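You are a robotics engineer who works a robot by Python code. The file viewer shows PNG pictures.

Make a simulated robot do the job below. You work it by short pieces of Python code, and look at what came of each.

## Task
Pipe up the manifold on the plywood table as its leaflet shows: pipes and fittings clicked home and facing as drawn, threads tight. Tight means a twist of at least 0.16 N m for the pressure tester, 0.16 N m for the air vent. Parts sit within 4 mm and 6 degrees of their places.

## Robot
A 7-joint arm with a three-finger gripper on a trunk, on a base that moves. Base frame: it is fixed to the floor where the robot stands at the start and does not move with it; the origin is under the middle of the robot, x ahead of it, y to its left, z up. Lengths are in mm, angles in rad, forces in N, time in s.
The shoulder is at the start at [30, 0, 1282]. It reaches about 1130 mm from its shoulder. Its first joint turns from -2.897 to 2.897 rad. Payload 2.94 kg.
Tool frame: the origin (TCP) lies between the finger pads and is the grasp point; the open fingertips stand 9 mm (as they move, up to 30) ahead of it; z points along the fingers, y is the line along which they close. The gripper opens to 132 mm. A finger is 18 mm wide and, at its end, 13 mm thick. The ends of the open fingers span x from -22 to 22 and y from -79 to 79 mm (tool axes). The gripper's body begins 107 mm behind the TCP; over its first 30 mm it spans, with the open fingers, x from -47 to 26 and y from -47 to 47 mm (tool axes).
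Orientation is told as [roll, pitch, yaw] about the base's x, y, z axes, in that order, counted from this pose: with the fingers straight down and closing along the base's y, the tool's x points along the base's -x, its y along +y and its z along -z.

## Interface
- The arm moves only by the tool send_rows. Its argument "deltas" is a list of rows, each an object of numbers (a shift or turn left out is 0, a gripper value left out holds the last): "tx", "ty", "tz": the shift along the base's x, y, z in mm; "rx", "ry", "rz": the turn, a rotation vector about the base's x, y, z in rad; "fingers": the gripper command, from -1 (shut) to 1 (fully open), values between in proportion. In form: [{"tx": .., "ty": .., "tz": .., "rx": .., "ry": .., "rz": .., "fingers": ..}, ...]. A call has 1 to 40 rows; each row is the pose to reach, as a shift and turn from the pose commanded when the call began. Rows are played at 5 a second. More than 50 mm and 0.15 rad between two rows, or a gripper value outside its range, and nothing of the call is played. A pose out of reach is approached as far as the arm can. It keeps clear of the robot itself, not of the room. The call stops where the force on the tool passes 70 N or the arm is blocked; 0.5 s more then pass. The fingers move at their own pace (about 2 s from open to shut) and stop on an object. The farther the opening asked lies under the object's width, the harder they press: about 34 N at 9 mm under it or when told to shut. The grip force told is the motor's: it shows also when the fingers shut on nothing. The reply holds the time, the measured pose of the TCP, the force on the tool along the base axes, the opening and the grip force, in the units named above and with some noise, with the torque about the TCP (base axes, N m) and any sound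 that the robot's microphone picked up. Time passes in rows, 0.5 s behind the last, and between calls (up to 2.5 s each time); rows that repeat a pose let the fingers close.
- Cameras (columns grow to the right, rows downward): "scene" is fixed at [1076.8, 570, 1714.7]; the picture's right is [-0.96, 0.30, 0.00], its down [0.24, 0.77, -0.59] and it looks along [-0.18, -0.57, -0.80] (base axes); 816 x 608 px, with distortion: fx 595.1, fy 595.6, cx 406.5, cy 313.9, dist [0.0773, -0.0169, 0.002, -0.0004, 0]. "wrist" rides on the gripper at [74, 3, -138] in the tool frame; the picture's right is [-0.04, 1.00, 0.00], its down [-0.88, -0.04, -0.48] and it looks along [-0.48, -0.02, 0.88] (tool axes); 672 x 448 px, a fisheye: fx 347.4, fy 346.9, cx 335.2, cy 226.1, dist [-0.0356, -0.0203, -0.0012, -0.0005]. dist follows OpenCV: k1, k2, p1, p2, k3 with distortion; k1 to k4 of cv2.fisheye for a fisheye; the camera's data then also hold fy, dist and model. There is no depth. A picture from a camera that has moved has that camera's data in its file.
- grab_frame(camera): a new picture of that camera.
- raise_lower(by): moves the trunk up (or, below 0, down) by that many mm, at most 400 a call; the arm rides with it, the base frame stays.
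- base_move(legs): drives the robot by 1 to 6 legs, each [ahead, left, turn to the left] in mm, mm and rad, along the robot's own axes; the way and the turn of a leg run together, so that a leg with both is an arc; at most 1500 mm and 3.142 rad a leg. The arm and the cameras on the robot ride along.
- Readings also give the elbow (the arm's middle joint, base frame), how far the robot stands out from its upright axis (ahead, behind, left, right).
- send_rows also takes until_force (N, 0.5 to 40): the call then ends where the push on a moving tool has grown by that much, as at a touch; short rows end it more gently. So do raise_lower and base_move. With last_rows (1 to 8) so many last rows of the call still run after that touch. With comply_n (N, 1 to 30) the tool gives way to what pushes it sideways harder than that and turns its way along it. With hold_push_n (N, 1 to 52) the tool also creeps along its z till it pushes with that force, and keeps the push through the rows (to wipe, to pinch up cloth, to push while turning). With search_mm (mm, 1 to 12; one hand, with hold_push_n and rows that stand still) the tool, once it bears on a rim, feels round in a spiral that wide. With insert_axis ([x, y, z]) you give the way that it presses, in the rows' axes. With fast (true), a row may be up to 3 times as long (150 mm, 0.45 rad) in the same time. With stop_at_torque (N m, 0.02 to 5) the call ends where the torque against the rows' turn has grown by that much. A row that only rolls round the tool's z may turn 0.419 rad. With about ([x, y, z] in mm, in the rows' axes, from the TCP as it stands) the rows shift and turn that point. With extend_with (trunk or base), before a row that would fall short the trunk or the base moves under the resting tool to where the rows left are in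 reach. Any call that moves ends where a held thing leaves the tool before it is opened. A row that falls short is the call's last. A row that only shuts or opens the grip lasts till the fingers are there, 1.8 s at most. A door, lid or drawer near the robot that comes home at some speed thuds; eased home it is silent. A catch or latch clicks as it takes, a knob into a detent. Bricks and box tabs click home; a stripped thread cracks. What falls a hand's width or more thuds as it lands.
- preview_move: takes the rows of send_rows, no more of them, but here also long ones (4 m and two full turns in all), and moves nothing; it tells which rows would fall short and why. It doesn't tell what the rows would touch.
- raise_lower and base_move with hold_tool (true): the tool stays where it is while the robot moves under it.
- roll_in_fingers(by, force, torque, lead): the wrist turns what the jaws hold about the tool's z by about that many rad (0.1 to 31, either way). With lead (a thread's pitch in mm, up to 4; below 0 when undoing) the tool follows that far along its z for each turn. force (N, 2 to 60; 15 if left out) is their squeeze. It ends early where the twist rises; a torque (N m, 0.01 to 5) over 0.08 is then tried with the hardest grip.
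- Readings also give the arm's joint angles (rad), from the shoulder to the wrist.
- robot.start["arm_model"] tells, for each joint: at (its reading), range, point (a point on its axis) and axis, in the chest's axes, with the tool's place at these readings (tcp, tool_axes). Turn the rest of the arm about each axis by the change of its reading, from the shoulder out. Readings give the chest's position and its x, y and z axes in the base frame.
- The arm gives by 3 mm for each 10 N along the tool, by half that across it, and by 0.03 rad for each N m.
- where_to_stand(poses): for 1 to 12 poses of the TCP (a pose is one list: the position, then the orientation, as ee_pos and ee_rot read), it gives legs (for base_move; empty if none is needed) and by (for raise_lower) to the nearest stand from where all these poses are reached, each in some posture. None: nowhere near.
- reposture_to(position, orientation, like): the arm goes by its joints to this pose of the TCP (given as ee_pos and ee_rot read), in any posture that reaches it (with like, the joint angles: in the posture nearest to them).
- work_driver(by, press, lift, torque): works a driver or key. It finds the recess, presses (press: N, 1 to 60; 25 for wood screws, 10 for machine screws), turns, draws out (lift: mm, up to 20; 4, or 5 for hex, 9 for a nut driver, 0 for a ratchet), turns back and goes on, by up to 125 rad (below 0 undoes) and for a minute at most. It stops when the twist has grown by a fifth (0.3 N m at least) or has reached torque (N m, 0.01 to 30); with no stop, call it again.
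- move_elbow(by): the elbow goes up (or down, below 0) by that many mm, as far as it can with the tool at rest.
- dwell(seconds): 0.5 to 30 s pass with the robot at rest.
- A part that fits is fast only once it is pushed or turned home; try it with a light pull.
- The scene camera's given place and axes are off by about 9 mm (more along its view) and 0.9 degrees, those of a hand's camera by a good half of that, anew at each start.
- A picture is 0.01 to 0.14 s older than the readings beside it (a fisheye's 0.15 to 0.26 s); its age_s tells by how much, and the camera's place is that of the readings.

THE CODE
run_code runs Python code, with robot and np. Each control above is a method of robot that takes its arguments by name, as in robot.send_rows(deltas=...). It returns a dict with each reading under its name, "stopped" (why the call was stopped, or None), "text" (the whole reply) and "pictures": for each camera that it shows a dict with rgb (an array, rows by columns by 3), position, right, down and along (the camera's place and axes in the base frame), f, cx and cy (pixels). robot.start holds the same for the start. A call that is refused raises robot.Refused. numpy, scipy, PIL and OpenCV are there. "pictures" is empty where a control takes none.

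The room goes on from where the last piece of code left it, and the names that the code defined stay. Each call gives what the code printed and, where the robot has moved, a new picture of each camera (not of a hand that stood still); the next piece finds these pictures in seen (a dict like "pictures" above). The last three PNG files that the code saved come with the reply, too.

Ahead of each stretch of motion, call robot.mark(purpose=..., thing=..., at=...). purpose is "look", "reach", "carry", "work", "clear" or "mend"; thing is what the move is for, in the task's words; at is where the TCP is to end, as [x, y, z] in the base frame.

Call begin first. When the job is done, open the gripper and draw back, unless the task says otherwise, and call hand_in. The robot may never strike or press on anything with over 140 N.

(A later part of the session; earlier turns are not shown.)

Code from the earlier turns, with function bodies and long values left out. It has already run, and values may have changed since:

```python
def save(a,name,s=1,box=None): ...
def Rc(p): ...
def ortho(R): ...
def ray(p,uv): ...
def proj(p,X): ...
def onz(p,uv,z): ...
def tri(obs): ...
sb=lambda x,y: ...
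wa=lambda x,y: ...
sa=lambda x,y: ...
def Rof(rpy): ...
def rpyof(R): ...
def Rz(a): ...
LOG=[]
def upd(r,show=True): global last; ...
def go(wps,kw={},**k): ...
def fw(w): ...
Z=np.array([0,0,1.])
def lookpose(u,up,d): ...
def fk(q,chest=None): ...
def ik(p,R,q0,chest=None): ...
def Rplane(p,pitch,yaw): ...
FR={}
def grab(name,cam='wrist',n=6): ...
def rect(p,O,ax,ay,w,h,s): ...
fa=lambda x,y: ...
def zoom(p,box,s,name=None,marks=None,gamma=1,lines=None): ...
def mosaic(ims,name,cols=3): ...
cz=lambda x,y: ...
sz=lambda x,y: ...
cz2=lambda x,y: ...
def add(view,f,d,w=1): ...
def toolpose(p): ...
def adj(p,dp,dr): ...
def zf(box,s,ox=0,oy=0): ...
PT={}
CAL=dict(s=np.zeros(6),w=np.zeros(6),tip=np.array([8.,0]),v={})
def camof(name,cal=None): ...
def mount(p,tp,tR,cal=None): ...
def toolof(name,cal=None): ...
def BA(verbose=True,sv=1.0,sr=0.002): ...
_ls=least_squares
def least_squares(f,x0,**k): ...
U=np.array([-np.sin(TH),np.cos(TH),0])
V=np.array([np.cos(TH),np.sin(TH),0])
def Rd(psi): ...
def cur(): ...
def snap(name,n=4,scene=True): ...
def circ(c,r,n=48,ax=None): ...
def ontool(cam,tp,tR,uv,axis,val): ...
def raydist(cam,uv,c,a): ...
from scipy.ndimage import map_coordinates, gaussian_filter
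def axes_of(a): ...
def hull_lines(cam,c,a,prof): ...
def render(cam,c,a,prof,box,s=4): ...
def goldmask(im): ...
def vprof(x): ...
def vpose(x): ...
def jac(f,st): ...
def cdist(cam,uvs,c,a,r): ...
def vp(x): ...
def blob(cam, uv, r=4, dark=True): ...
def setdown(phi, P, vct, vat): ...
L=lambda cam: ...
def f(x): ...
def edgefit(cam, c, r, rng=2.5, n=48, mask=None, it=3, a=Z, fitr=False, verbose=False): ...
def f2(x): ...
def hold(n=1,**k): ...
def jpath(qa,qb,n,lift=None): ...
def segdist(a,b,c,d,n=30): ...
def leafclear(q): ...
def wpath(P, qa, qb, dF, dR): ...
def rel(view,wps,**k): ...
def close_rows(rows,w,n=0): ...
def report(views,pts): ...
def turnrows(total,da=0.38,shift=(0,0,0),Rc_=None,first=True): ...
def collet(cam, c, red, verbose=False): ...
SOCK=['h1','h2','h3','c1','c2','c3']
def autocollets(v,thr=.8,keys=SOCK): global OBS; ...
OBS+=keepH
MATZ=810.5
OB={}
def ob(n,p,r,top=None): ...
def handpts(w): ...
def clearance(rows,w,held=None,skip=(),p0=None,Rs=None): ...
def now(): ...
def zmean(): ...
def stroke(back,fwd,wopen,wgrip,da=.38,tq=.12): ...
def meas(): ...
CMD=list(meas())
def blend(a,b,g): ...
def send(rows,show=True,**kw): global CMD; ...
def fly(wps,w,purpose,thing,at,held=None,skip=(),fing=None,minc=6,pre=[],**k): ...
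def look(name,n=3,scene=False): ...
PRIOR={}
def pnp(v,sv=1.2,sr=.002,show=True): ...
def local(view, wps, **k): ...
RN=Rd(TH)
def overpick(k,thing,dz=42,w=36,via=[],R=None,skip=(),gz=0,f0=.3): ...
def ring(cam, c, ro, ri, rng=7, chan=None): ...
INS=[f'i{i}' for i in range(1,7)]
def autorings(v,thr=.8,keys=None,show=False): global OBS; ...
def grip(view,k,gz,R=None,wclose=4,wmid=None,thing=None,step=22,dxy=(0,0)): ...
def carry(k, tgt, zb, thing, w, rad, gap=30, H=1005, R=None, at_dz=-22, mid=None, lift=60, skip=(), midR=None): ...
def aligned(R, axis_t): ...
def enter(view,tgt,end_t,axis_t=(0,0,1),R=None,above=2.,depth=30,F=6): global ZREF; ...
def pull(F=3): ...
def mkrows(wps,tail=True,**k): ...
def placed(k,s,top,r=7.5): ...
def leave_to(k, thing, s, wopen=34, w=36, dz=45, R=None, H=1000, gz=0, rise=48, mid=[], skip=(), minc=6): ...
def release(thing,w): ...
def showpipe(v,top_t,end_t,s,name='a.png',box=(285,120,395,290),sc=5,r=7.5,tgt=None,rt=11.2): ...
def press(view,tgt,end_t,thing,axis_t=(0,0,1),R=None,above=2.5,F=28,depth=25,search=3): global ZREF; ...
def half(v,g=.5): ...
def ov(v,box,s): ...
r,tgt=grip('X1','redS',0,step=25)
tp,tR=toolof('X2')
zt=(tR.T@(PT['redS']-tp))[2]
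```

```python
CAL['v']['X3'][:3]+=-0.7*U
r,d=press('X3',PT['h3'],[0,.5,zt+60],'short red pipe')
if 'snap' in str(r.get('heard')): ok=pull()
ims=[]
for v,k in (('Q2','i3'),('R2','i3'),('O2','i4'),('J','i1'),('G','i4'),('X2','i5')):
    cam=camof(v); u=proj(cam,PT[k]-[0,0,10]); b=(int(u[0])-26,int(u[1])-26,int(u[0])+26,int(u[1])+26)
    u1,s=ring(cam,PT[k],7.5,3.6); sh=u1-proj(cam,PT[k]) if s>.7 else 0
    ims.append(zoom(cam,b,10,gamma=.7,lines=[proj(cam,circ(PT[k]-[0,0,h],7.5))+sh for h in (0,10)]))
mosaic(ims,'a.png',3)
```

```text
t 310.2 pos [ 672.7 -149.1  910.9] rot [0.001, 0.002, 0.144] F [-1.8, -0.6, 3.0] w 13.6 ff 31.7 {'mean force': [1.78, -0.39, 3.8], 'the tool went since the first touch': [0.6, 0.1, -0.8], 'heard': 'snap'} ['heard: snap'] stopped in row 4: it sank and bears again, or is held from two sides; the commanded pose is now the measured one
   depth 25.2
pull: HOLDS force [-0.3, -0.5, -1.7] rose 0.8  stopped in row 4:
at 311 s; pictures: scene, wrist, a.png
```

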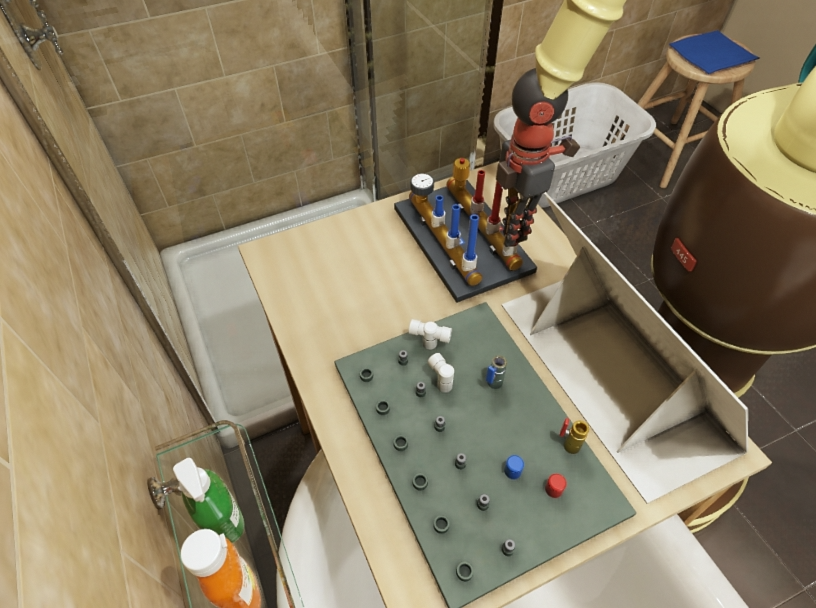

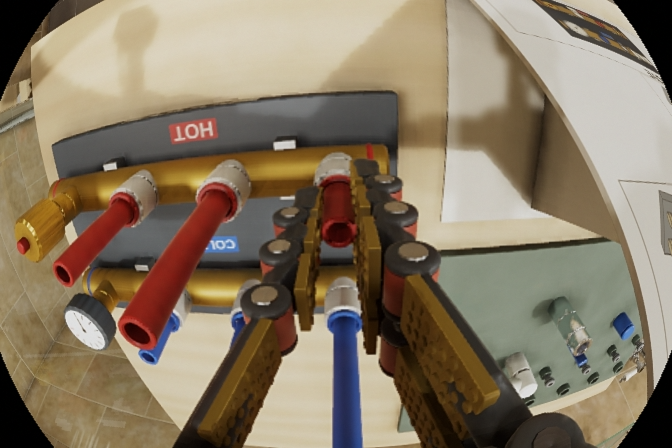

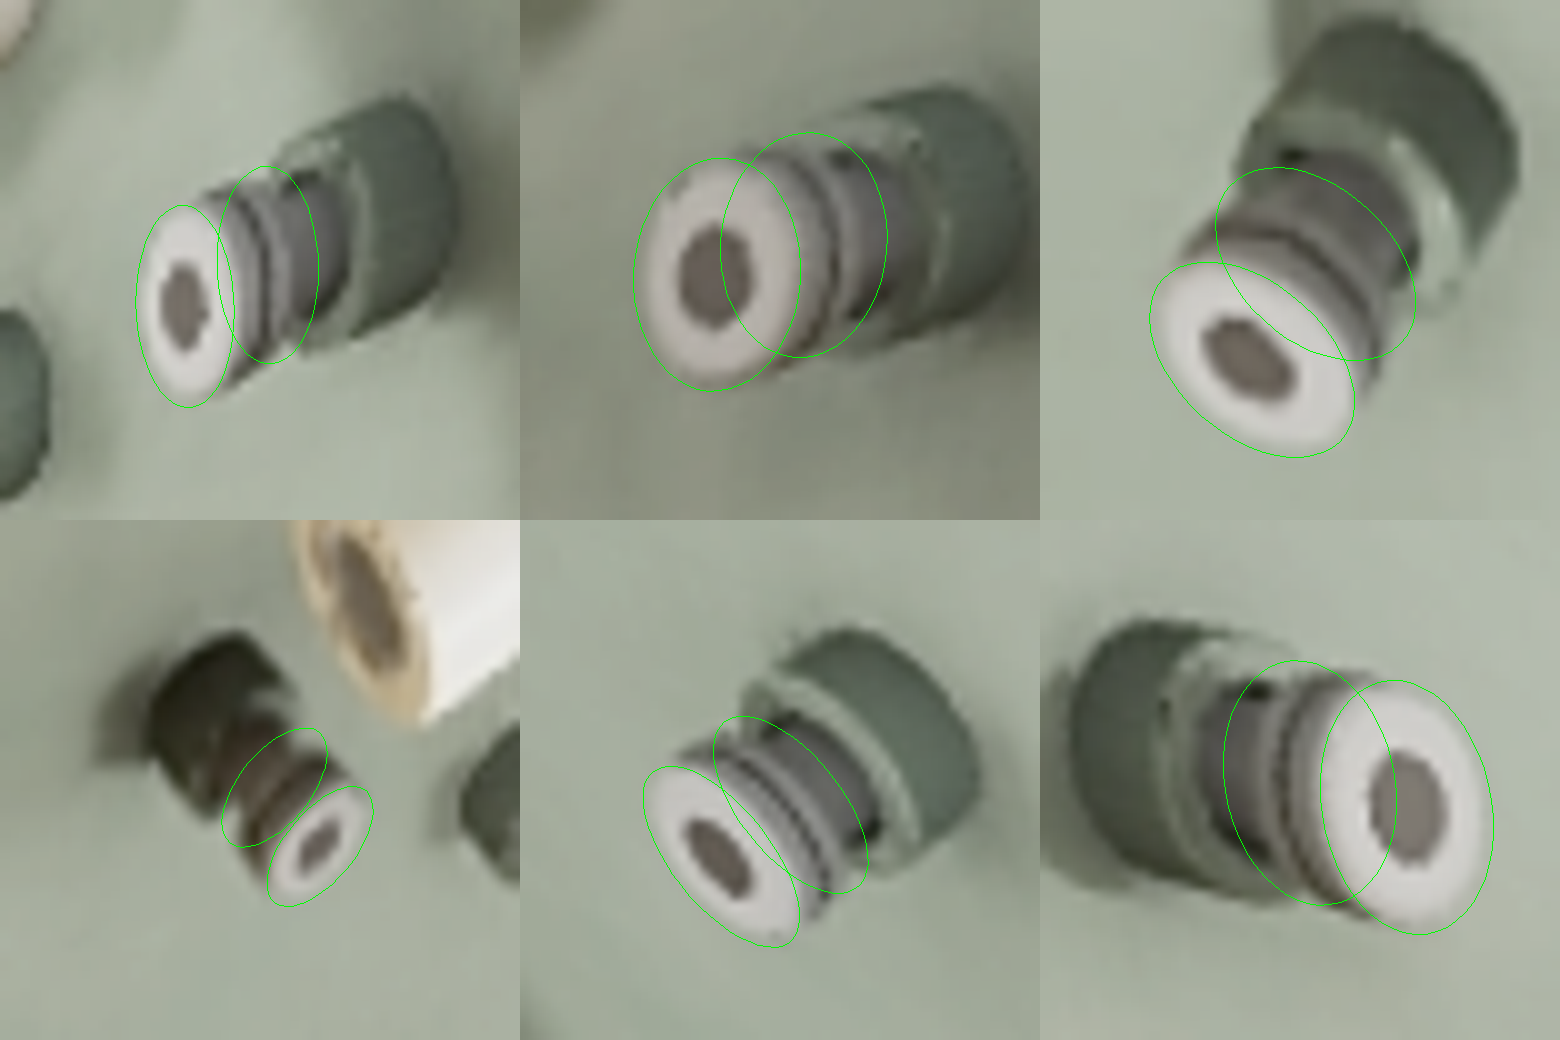

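```python
placed('redS','h3',912.7)
ims=[]
for v,w in (('X3',13.6),('X1',31.6)):
    cam=camof(v); tp,tR=toolof(v)
    mk=[proj(cam,tp+tR@[x,y,z]) for z in (22,26,30) for x,y in ((22,w/2),(9,-w/2))]
    ims.append(zoom(cam,(275,145,405,215),12,marks=mk,gamma=.8))
mosaic(ims,'a.png',1)
```

```text
at 311 s; pictures: a.png
```

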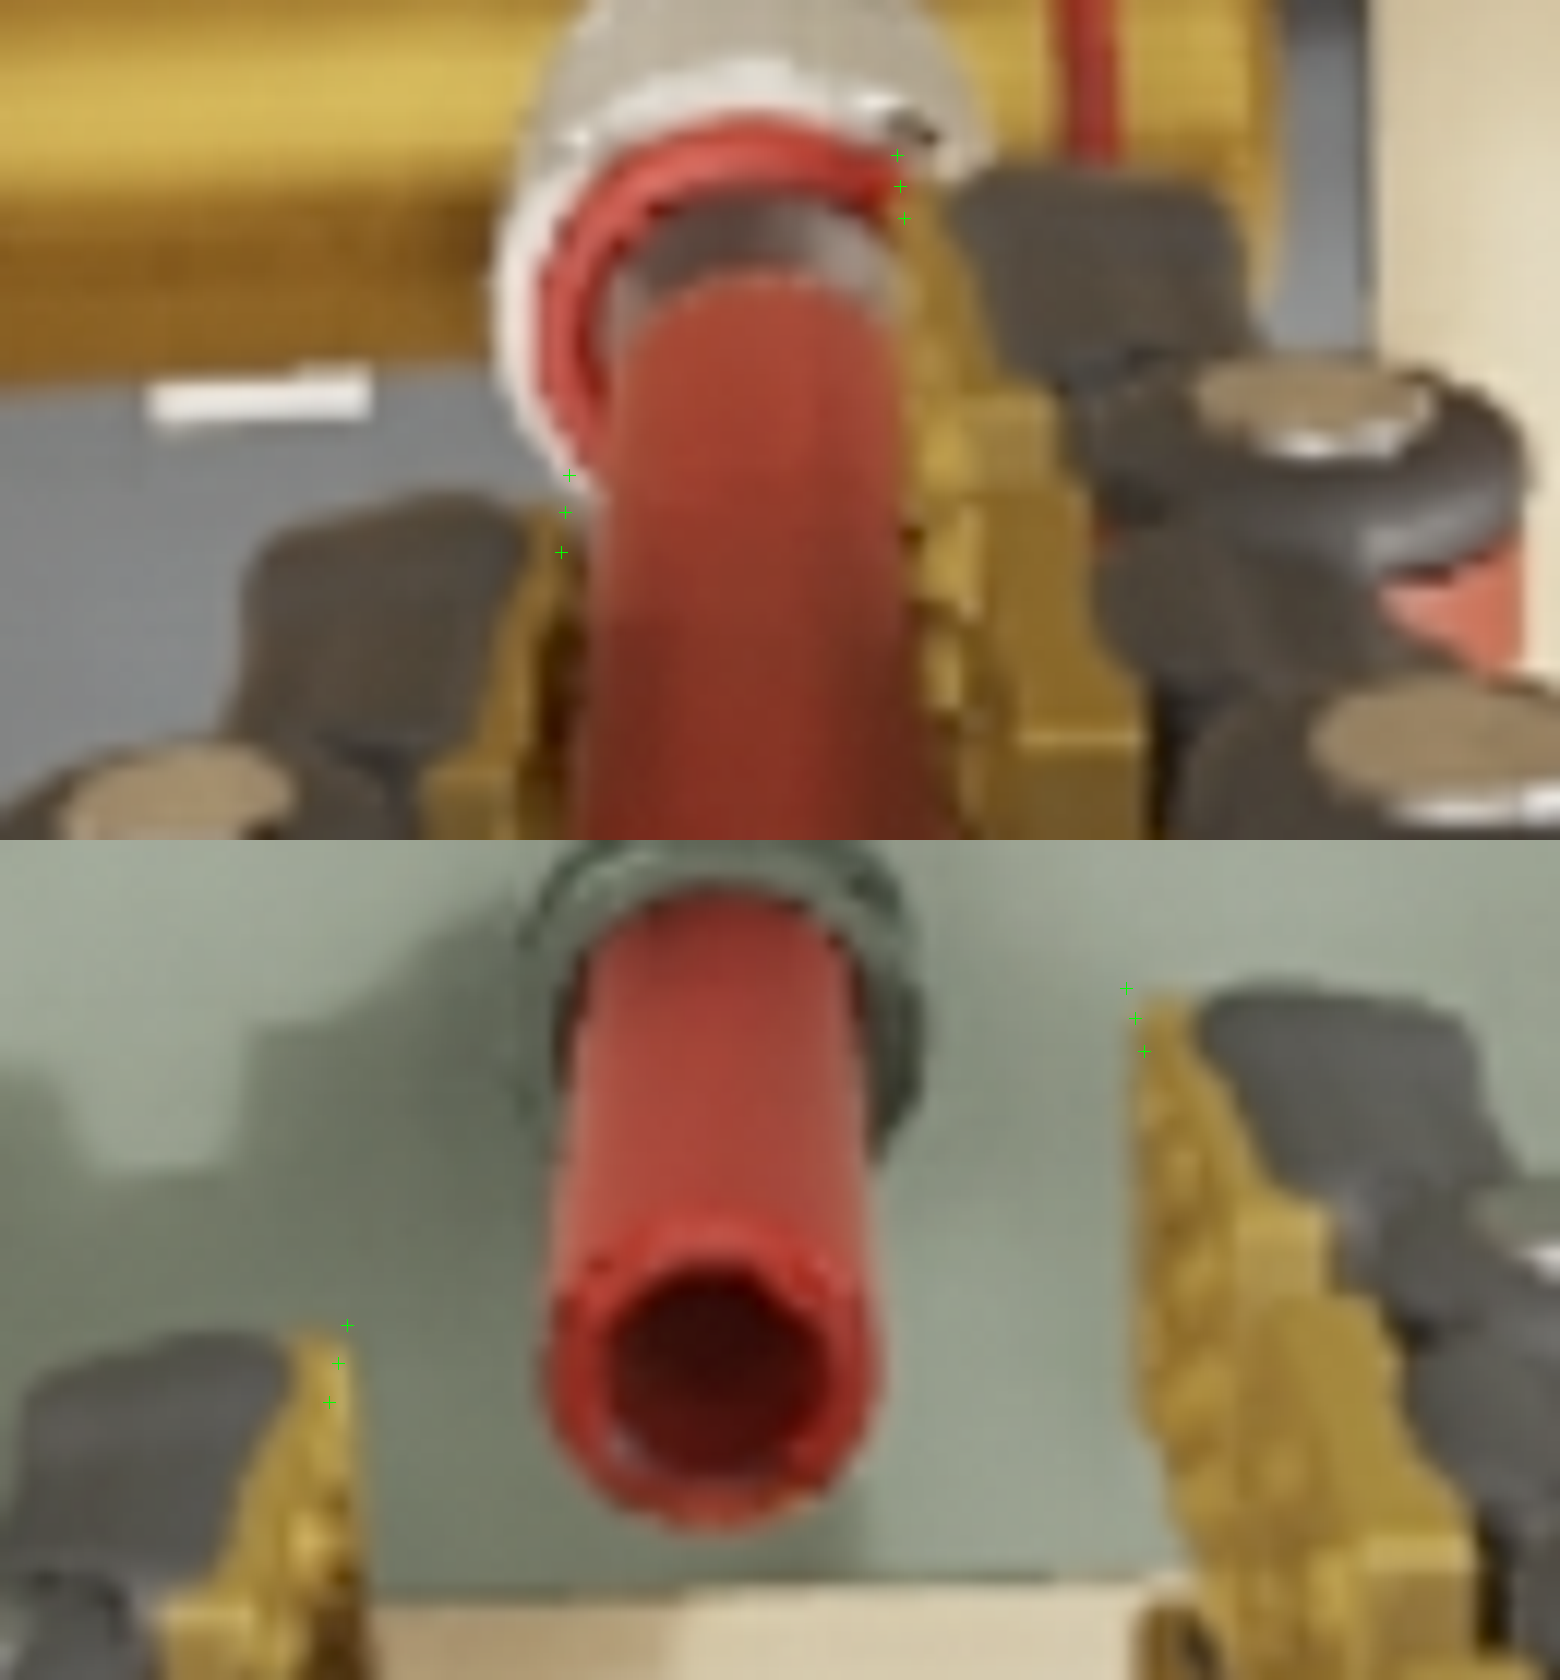

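```python
def whitemask(im):
    im=im.astype(float); mx=im.max(2); mn=im.min(2)
    return np.clip((mx-150)/30,0,1)*np.clip(((im[...,0]-im[...,1])+7)/6,0,1)*np.clip((.2-(mx-mn)/mx)/.06,0,1)
def parts_of(kind,x):
    c=np.r_[x[:2],MATZ]; d=np.array([np.cos(x[2]),np.sin(x[2]),0]); za,Lh,r,top=x[3:7]
    P=[(c,Z,[(0,r),(20,r),(20.01,r-.8),(top,r-.8)])]
    for s in ((1,-1) if kind=='tee' else (1,)): P.append((c+Z*za,d*s,[(0,r-1.5),(Lh-15,r-1.5),(Lh-14.99,r),(Lh,r)]))
    return P
def fitwhite(kind,x0,views):
    data=[]
    for v in views:
        cam=camof(v); P=np.concatenate([np.concatenate(hull_lines(cam,*p)) for p in parts_of(kind,x0)])
        box=np.r_[np.floor(P.min(0)-5),np.ceil(P.max(0)+5)].astype(int); box=np.clip(box,0,[cam['rgb'].shape[1],cam['rgb'].shape[0]]*2)
        data.append((cam,box,gaussian_filter(whitemask(cam['rgb'][box[1]:box[3],box[0]:box[2]]),.6)))
    def f(x):
        return np.concatenate([(gaussian_filter(np.max([render(cam,*p,box) for p in parts_of(kind,x)],0),.8)-m).ravel() for cam,box,m in data]+[(x-x0)*.05])
    s=_ls(f,x0,jac=jac(f,[.4,.4,.02,.4,.4,.3,.4]),max_nfev=15,x_scale='jac',loss='cauchy',f_scale=.5)
    return s.x,[zoom(cam,tuple(box),330/max(box[2:]-box[:2]),lines=[h for p in parts_of(kind,s.x) for h in hull_lines(cam,*p)]) for cam,box,m in data]
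TEE,im1=fitwhite('tee',np.array([878.4,-9.9,-0.45,38,37,13.5,52]),['S','C','R3','Q4'])
ELB,im2=fitwhite('elbow',np.array([880.6,82,-1.1,38,37,13.5,52]),['S','C','O1','R3'])
print(TEE.round(3).tolist(),ELB.round(3).tolist()); mosaic(im1+im2,'a.png',4)
```

```text
[879.943, -8.219, -0.58, 44.216, 36.437, 10.342, 54.718] [881.834, 82.375, -1.326, 43.019, 35.785, 12.302, 53.452]
at 311 s; pictures: a.png
```

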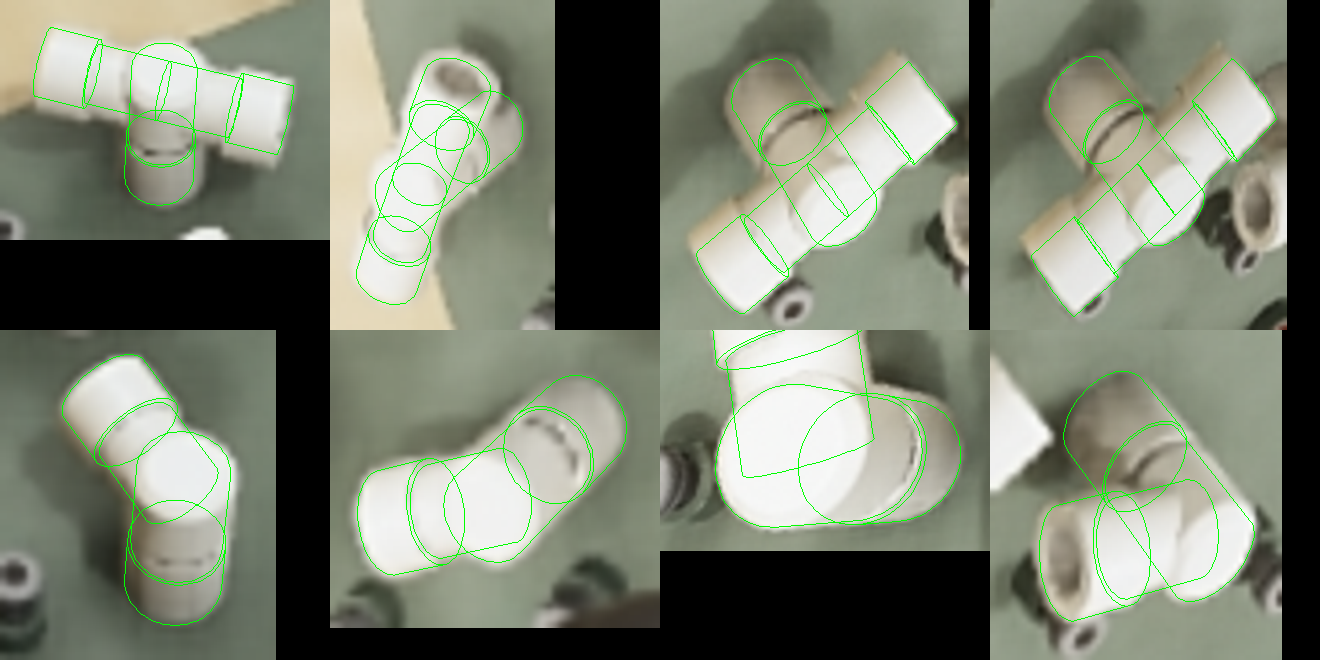

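```python
del OB['tee'],OB['elbow']
for j,s in enumerate((-24,0,24)): ob(f'tee{j}',np.r_[TEE[:2]+s*np.array([np.cos(TEE[2]),np.sin(TEE[2])]),868],18 if s else 14)
for j,s in enumerate((0,24)): ob(f'elbow{j}',np.r_[ELB[:2]+s*np.array([np.cos(ELB[2]),np.sin(ELB[2])]),868],18 if s else 14)
print({k:PT[k].round(1).tolist() for k in INS})
GZ=21.3
release('short red pipe',28)
leave_to('i1','insert','h3',wopen=28,w=28,gz=GZ,dz=40,rise=95,H=1035,mid=[([790,-125,1035],RN)])
look('I1a'); autorings('I1a'); pnp('I1a'); half('I1a',.7)
def grip_insert(v,k):
    cam=camof(v); o=[x for x in OBS if x[0]==v and x[1]==k]
    p=onz(cam,o[0][2],PT[k][2]) if o else PT[k]; p=(p+PT[k])/2
    tgt=p+[0,0,GZ]
    send(local(v,[(tgt,RN)],step=14,tail=False,fing=(fw(24),0)),show=False)
    e=tgt-(meas()[0]+(CAL['v'][v][:3]-PRIOR[v][:3])*.5); print('left over',e.round(1))
    e=np.where(np.abs(e)>.8,e*.8,0)
    r=send([dict(tx=e[0],ty=e[1],tz=e[2])]*bool(e.any())+[dict(tx=e[0],ty=e[1],tz=e[2],fingers=fw(5))])
    zt=meas()[0][2]-PT[k][2]; print('head top at tool z',round(zt,1)); return r,zt
r,zt=grip_insert('I1a','i1')
Q=look('I1b'); tp,tR=toolof('I1b')
zoom(Q,(285,150,395,240),8,'a.png',gamma=.7,lines=[proj(Q,circ(tp+tR@[0,0,z],7.4)) for z in (zt,zt+6.7)])
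```

```text
{'i1': [936.0, 13.4, 837.3], 'i2': [925.1, 82.7, 837.3], 'i3': [914.6, 151.9, 837.4], 'i4': [903.8, 221.4, 837.3], 'i5': [893.0, 290.8, 837.3], 'i6': [882.3, 360.5, 837.3]}
clearance [('elbow1', 10), ('i1', 14), ('tee2', 14), ('ph2', 22)]
t 316.9 pos [935.3  13.1 876.1] rot [-0.001, -0.001, 0.145] F [0.3, 0.1, 0.2] w 27.6 ff 0.1   
pnp I1a [ 1.  -0.3  0.1] [ 0.01 -0.   -0.04] rms px 0.18 ['i2', 'i3', 'i4']
left over [-0.3  1.4  0.1]
t 319.4 pos [936.4  12.5 858.7] rot [0.0, -0.007, 0.154] F [-1.1, -0.9, -0.2] w 13.6 ff 23.3   
head top at tool z 21.4
at 319 s; pictures: scene, wrist, a.png
```

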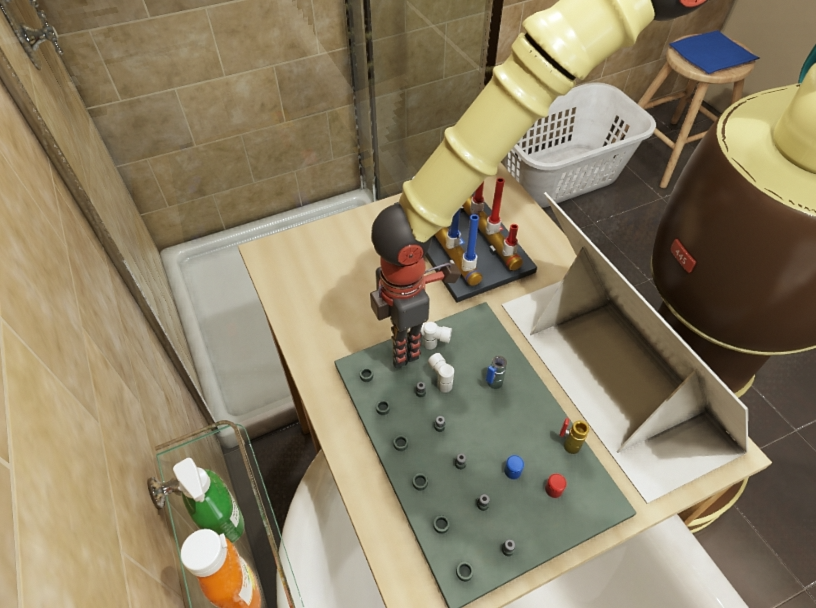

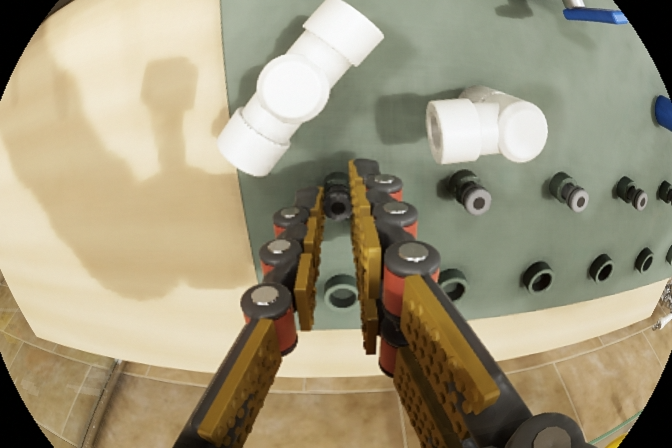

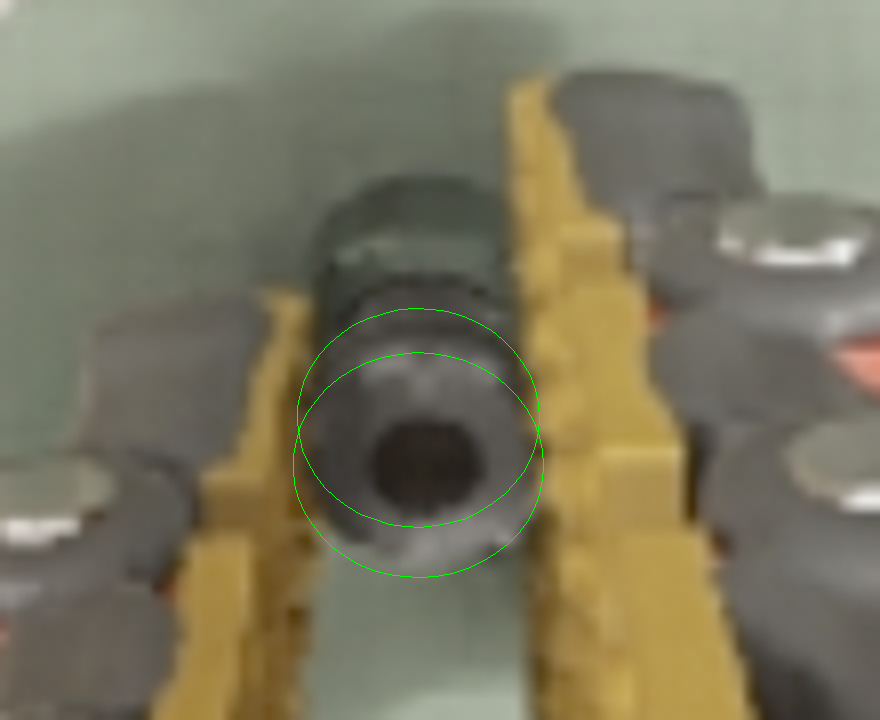

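```python
for s,h in dict(c1=60,c2=90,c3=120,h1=90,h2=120,h3=60).items(): PT['t'+s]=np.r_[PT[s][:2],877.9-25+h]
OPEN={'t'+s for s in SOCK}; FILLED=set()
def autotops(v,thr=.8,skip=()):
    global OBS
    cam=camof(v)
    for k in sorted(OPEN|FILLED):
        if k in skip: continue
        if k in OPEN: u,s=ring(cam,PT[k],7.5,5.6); key=k
        else: key='n'+k[1:]; u,s=ring(cam,PT[key],7.5,3.6)
        if s>thr: OBS=[x for x in OBS if not(x[0]==v and x[1]==key)]; OBS.append((v,key,u,1.))
def showins(v,s,zt,name='a.png'):
    Q=camof(v); tp,tR=toolof(v); tgt=PT['t'+s]; print('target in tool',(tR.T@(tgt-tp)).round(2)); ax=(tR[:,0],tR[:,1])
    return zoom(Q,(300,150,380,235),9,name,gamma=.6,lines=[proj(Q,circ(tp+tR@[0,.4,z],r,ax=ax)) for z,r in ((zt,3.2),(zt+26.7,5.2))]+[(proj(Q,circ(tgt,r)),(255,255,0)) for r in (7.5,)])
carry('i1',PT['tc1'],zt+26.7,'insert',15,7.5,gap=22,H=990,mid=(850,-215),lift=70,at_dz=-20)
look('I1c'); autotops('I1c'); pnp('I1c'); showins('I1c','c1',zt)
```

```text
clearance [('elbow1', 14), ('tee2', 14), ('pc1', 22), ('tee1', 27)]
t 323.4 pos [ 779.9 -264.   983.5] rot [-0.001, 0.001, 0.145] F [-0.1, 1.4, 0.3] w 13.6 ff 23.2   
pnp I1c [-0.8 -2.6 -1.1] [-0.04  0.02  0.04] rms px 0.21 ['tc2', 'tc3', 'th3']
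target in tool [-1.05  1.8  69.49]
at 323 s; pictures: scene, wrist, a.png
```

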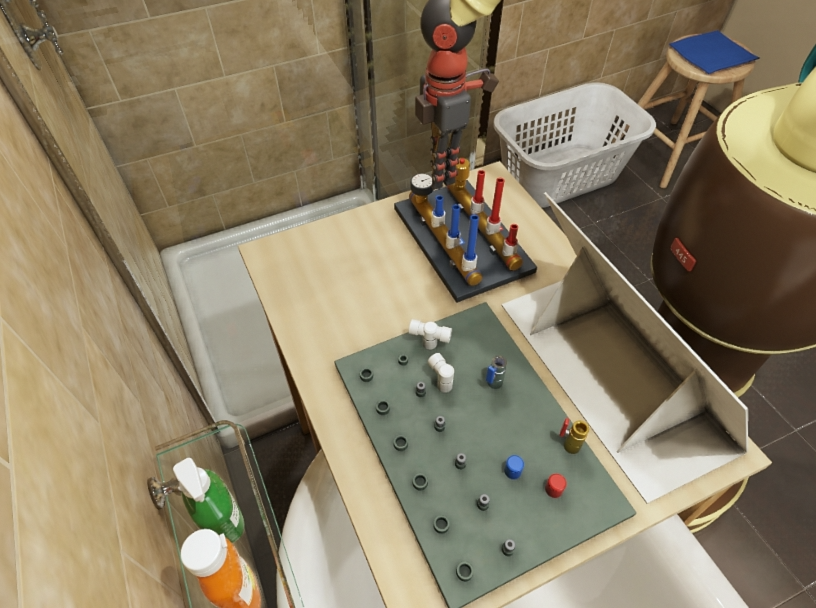

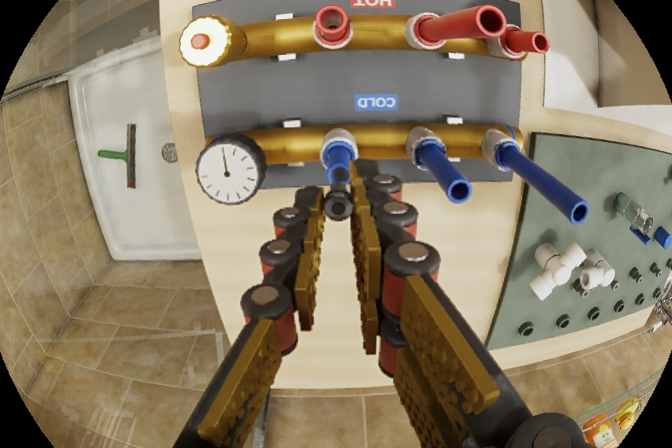

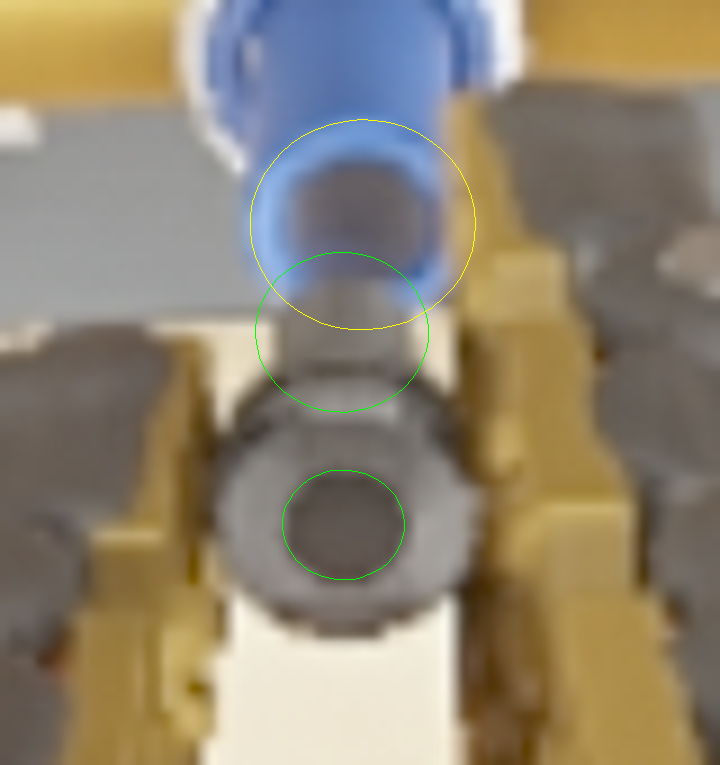

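```python
half('I1c',.6)
r,d=press('I1c',PT['tc1'],[-.3,.4,zt+26.7],'insert',F=18,depth=20)
Q=look('I1d'); tp,tR=toolof('I1d')
zoom(Q,(285,150,395,240),7,'a.png',gamma=.6,lines=[proj(Q,circ(tp+tR@[0,.4,zt],3.2))])
```

```text
t 334.2 pos [ 781.4 -267.1  942.2] rot [0.053, 0.008, 0.146] F [-1.1, 1.4, 4.4] w 13.3 ff 22.2 {'mean force': [-0.69, -0.28, 7.08], 'the tool went since the first touch': [0.2, -2.9, -0.3]}  stopped in row 4: it sank and bears again, or is held from two sides; the commanded pose is now the measured one
   depth 19.5
at 334 s; pictures: scene, wrist, a.png
```

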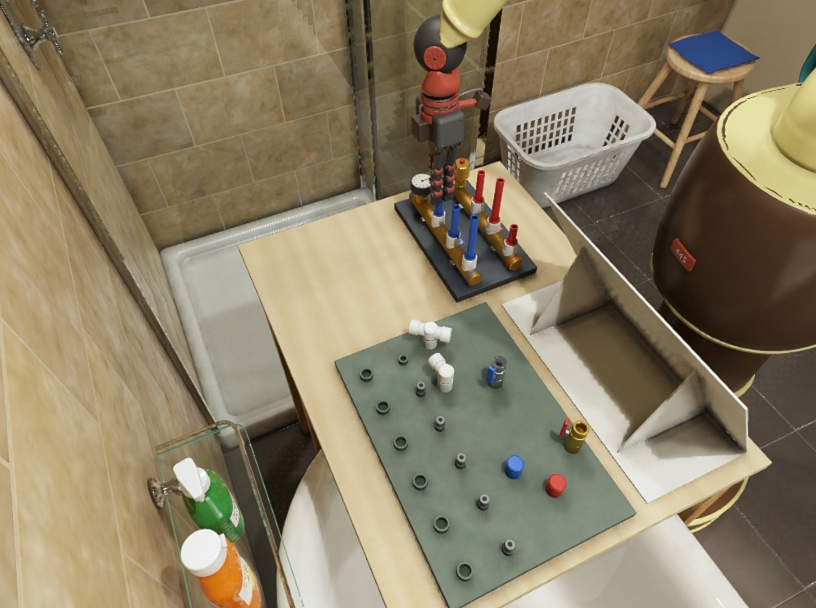

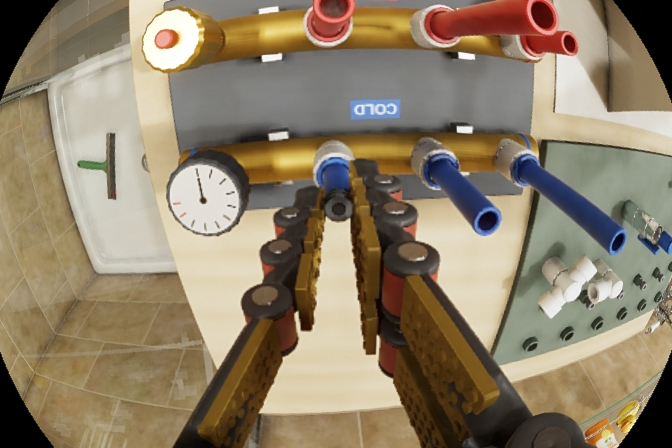

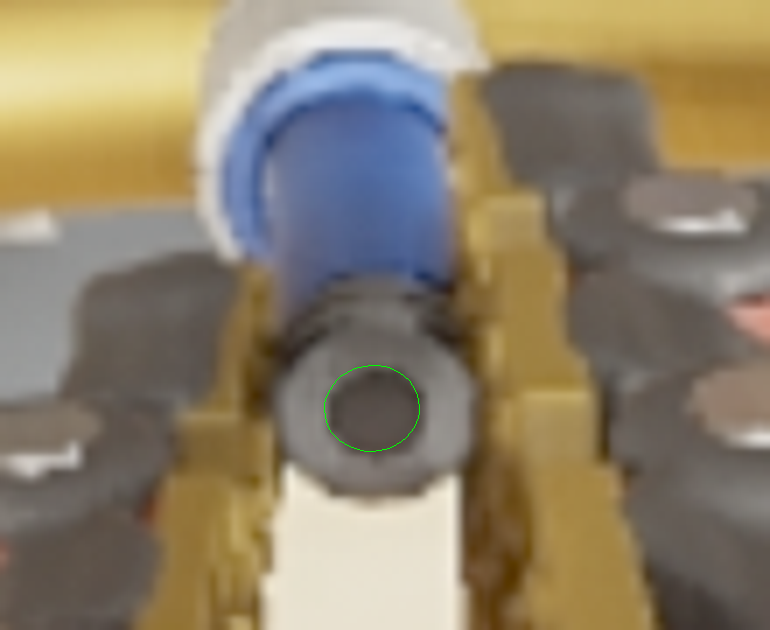

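```python
print(LOG[-1]['torque'])
tp,tR=meas(); head=tp+tR@[0,.4,25]; print(head)
tgt=np.r_[(head[:2]+PT['tc1'][:2]+[.7,0])/2,head[2]]-RN@[0,.4,25]
rows=mkrows([(tgt,RN)],p0=tp,Rs=tR,tail=False,ease=False,astep=.03)
send(rows)
r=send(hold(7,tz=0),hold_push_n=25); print('depth',ZREF-meas()[0][2],r['torque'])
```

```text
[0.02, 0.05, 0.0]
[ 780.89 -265.46  917.29]
t 335.3 pos [ 780.2 -265.3  941.9] rot [-0.0, -0.004, 0.147] F [0.2, 1.3, 2.5] w 13.3 ff 22.5   
t 336.9 pos [ 780.6 -265.   941.4] rot [-0.001, -0.001, 0.147] F [-7.0, 4.4, 25.3] w 13.3 ff 21.7 {'mean force': [-5.01, 4.38, 21.35]}  
depth 20.262109380022025 [0.23, 0.26, 0.02]
at 337 s; pictures: scene, wrist
```

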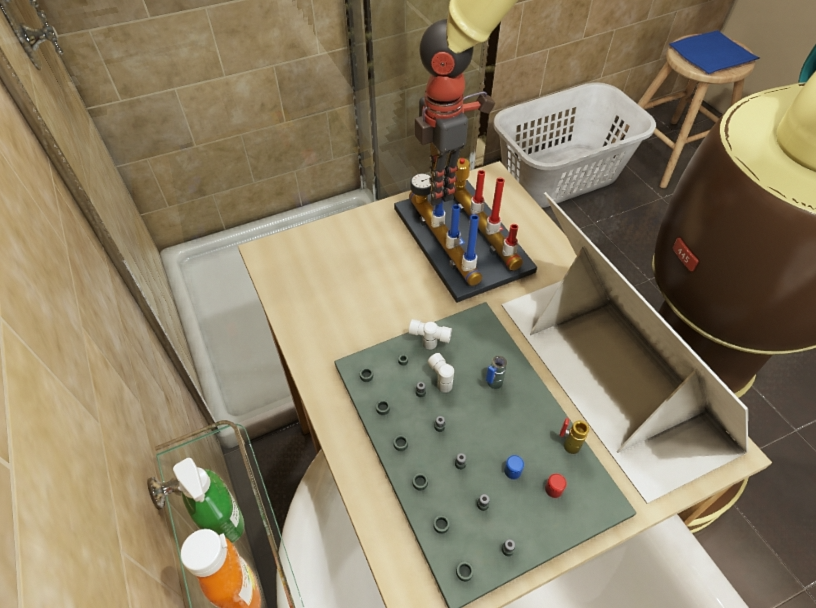

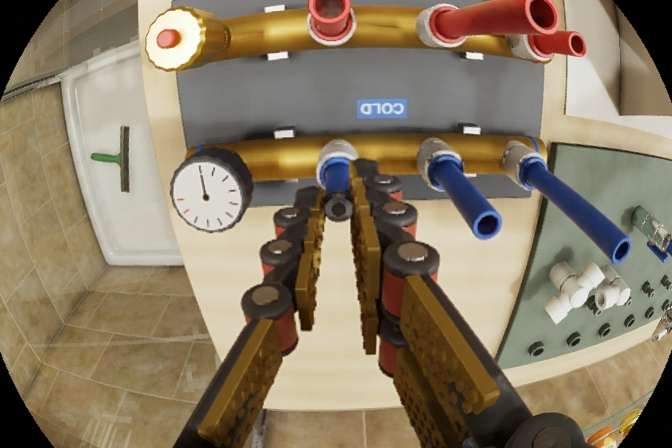

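```python
z0=meas()[0][2]
robot.mark(purpose='mend',thing='insert',at=[780.5,-265,943])
d=np.array([-0.3,0.3,z0])-np.r_[0,0,CMD[0][2]]
r=send([dict(tx=-.5,ty=.3,tz=d[2]*.6),dict(tx=-.5,ty=.3,tz=d[2]),dict(tx=-.5,ty=.3,tz=d[2],fingers=fw(20)),dict(tx=-.5,ty=.3,tz=d[2]+3)])
Q=look('I1e',scene=True); tp,tR=toolof('I1e'); print('rose',meas()[0][2]-z0)
mosaic([zoom(Q,(285,150,395,240),7,gamma=.6,lines=[proj(Q,circ(PT['tc1']+[0,0,h],r_)) for h,r_ in ((6,3.2),(0,7.5))])],'a.png',1)
```

```text
t 338.6 pos [ 780.4 -267.2  942.3] rot [-0.002, -0.002, 0.148] F [0.1, -0.6, 0.3] w 19.9 ff 0.1   
rose 0.9049174018560961
at 339 s; pictures: scene, wrist, a.png
```

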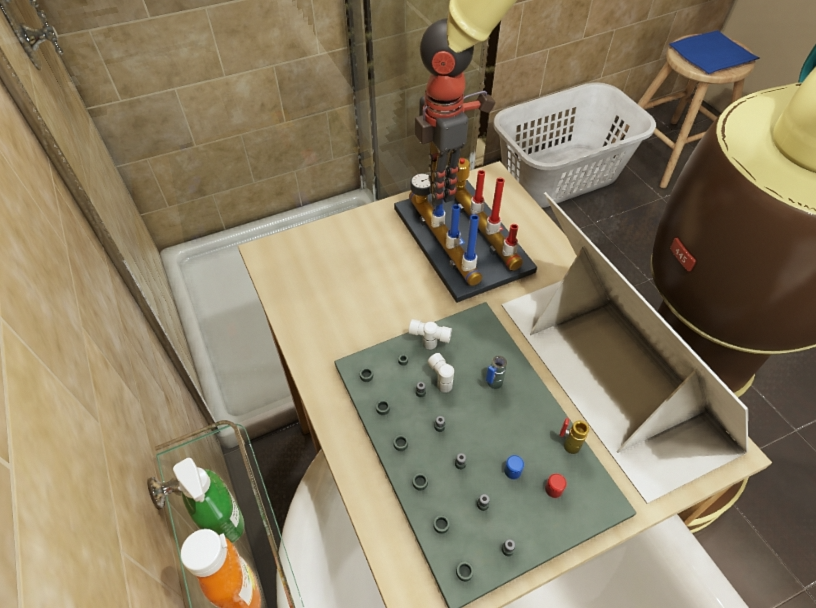

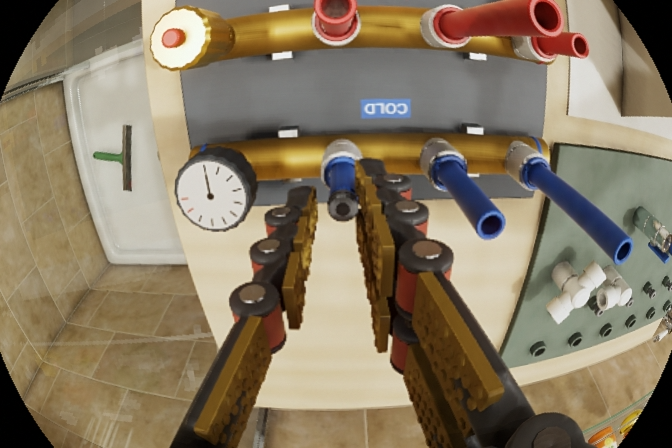

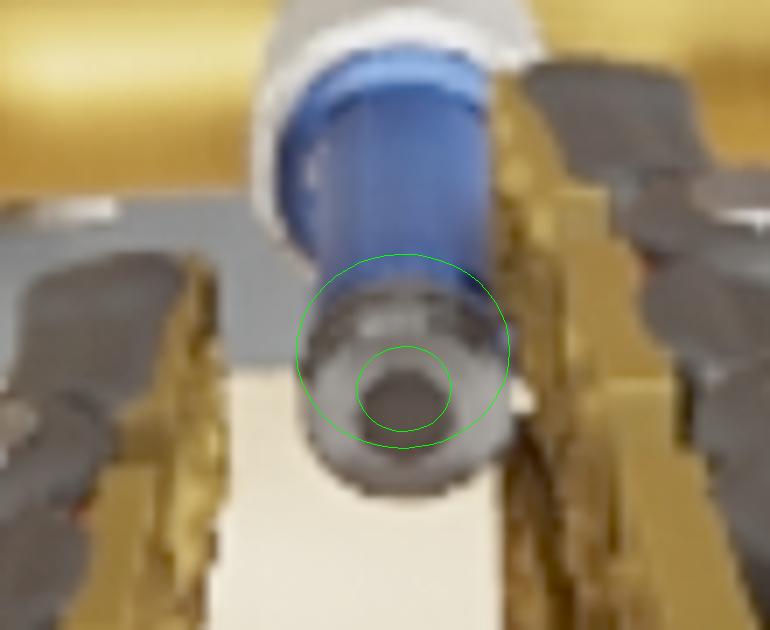

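```python
autotops('I1e',skip=('tc1',)); pnp('I1e'); Q=camof('I1e'); tp,tR=toolof('I1e')
u,s=ring(Q,PT['tc1']+[0,0,8],7.3,3.2); print(u,s)
for h in (6,7,8,9): print(h,onz(Q,u,PT['tc1'][2]+h)-PT['tc1'])
mosaic([zoom(Q,(310,150,380,230),10,gamma=.6,lines=[proj(Q,circ(PT['tc1']+[0,0,h],r_)) for h,r_ in ((6,3.2),(0,7.5))]+[(proj(Q,circ(PT['c1'],11.2)),(255,255,0))]),zoom(FR['sI1e'],(420,170,475,235),12,gamma=.7)],'a.png',2)
```

```text
pnp I1e [-0.1 -1.3 -0.4] [-0.02  0.02  0.01] rms px 0.27 ['tc2', 'tc3', 'th3']
[342.41 208.51] 0.6647987365722656
6 [ 1.51 -1.04  6.  ]
7 [ 1.03 -1.1   7.  ]
8 [ 0.55 -1.17  8.  ]
9 [ 0.07 -1.24  9.  ]
at 339 s; pictures: a.png
```

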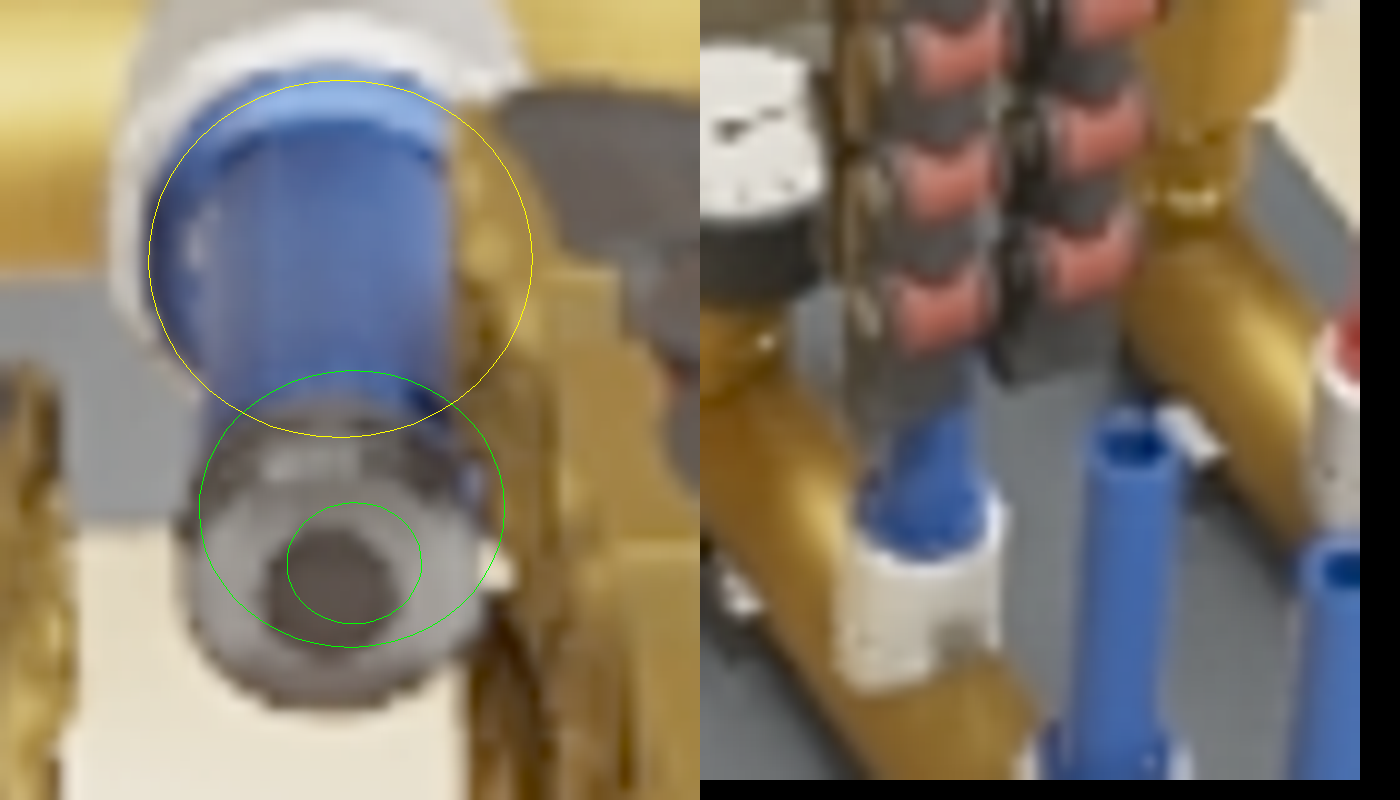

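```python
d=np.array([779.6,-265.2,943.9])-tp; d[1]-=.5
r=send([dict(tx=d[0],ty=d[1],tz=d[2]),dict(tx=d[0],ty=d[1],tz=d[2]),dict(tx=d[0],ty=d[1],tz=d[2],fingers=fw(4))])
Q=look('I1f'); autotops('I1f',skip=('tc1',)); pnp('I1f'); Q=camof('I1f'); tp,tR=toolof('I1f'); print(tp,tR.T@(PT['tc1']-tp))
zoom(Q,(310,150,380,230),8,'a.png',gamma=.6,lines=[proj(Q,circ(PT['tc1']+[0,0,h],r_)) for h,r_ in ((6,3.2),(0,7.5))]+[(proj(Q,circ(PT['c1'],11.2)),(255,255,0))])
```

```text
t 340.3 pos [ 778.1 -264.4  943.5] rot [-0.002, -0.0, 0.147] F [0.8, 0.3, -0.4] w 14.2 ff 27.7 {'mean force': [0.2, -0.04, 0.21]}  
pnp I1f [ 0.1 -1.  -0.3] [-0.02  0.01  0.03] rms px 0.26 ['tc2', 'tc3', 'th3']
[ 778.16 -265.32  943.2 ] [-1.62  0.39 30.3 ]
at 340 s; pictures: scene, wrist, a.png
```

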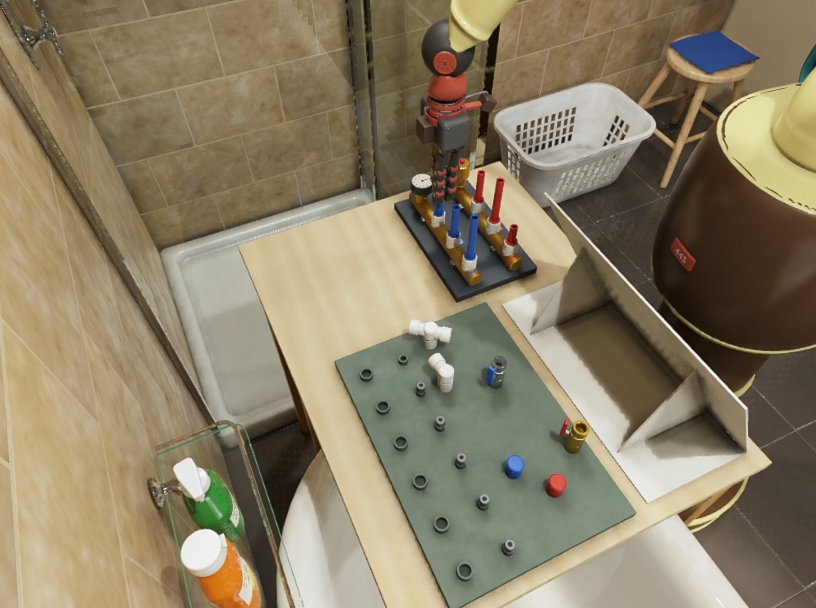

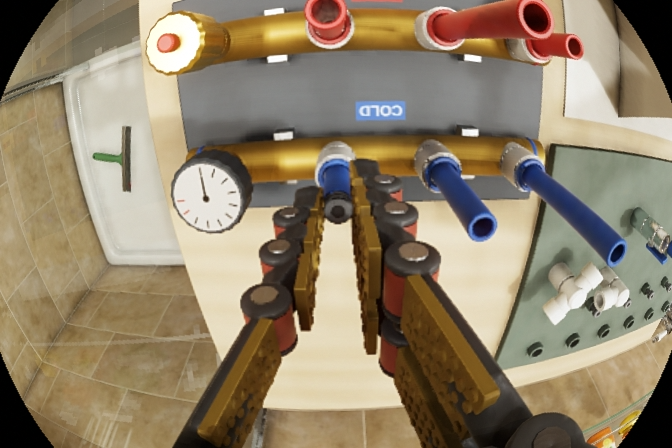

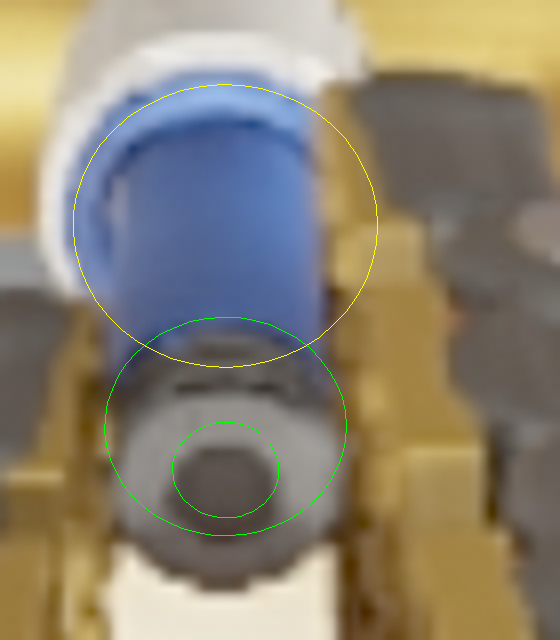

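```python
z0=meas()[0][2]
robot.mark(purpose='work',thing='insert',at=[778,-265,942])
r=send(hold(8,tx=-1.0,tz=0),hold_push_n=25); print('sank',z0-meas()[0][2],r['torque'])
Q=look('I1g'); autotops('I1g',skip=('tc1',)); pnp('I1g'); Q=camof('I1g'); tp,tR=toolof('I1g'); print(tp,tR.T@(PT['tc1']-tp))
zoom(Q,(310,150,380,230),8,'a.png',gamma=.6,lines=[proj(Q,circ(PT['tc1']+[0,0,h],r_)) for h,r_ in ((6,3.2),(0,7.5))]+[(proj(Q,circ(PT['c1'],11.2)),(255,255,0))])
```

```text
t 342.2 pos [ 779.3 -264.   942.5] rot [-0.008, -0.006, 0.146] F [-3.0, 1.9, 26.3] w 13.2 ff 26.1 {'mean force': [-2.54, 0.79, 21.91]}  
sank 0.9758435927080882 [-0.03, 0.06, -0.02]
pnp I1g [ 0.1 -1.5 -1.1] [-0.04  0.01  0.03] rms px 0.34 ['tc2', 'tc3', 'th3']
[ 779.41 -265.53  941.46] [-0.26  0.96 28.56]
at 342 s; pictures: scene, wrist, a.png
```

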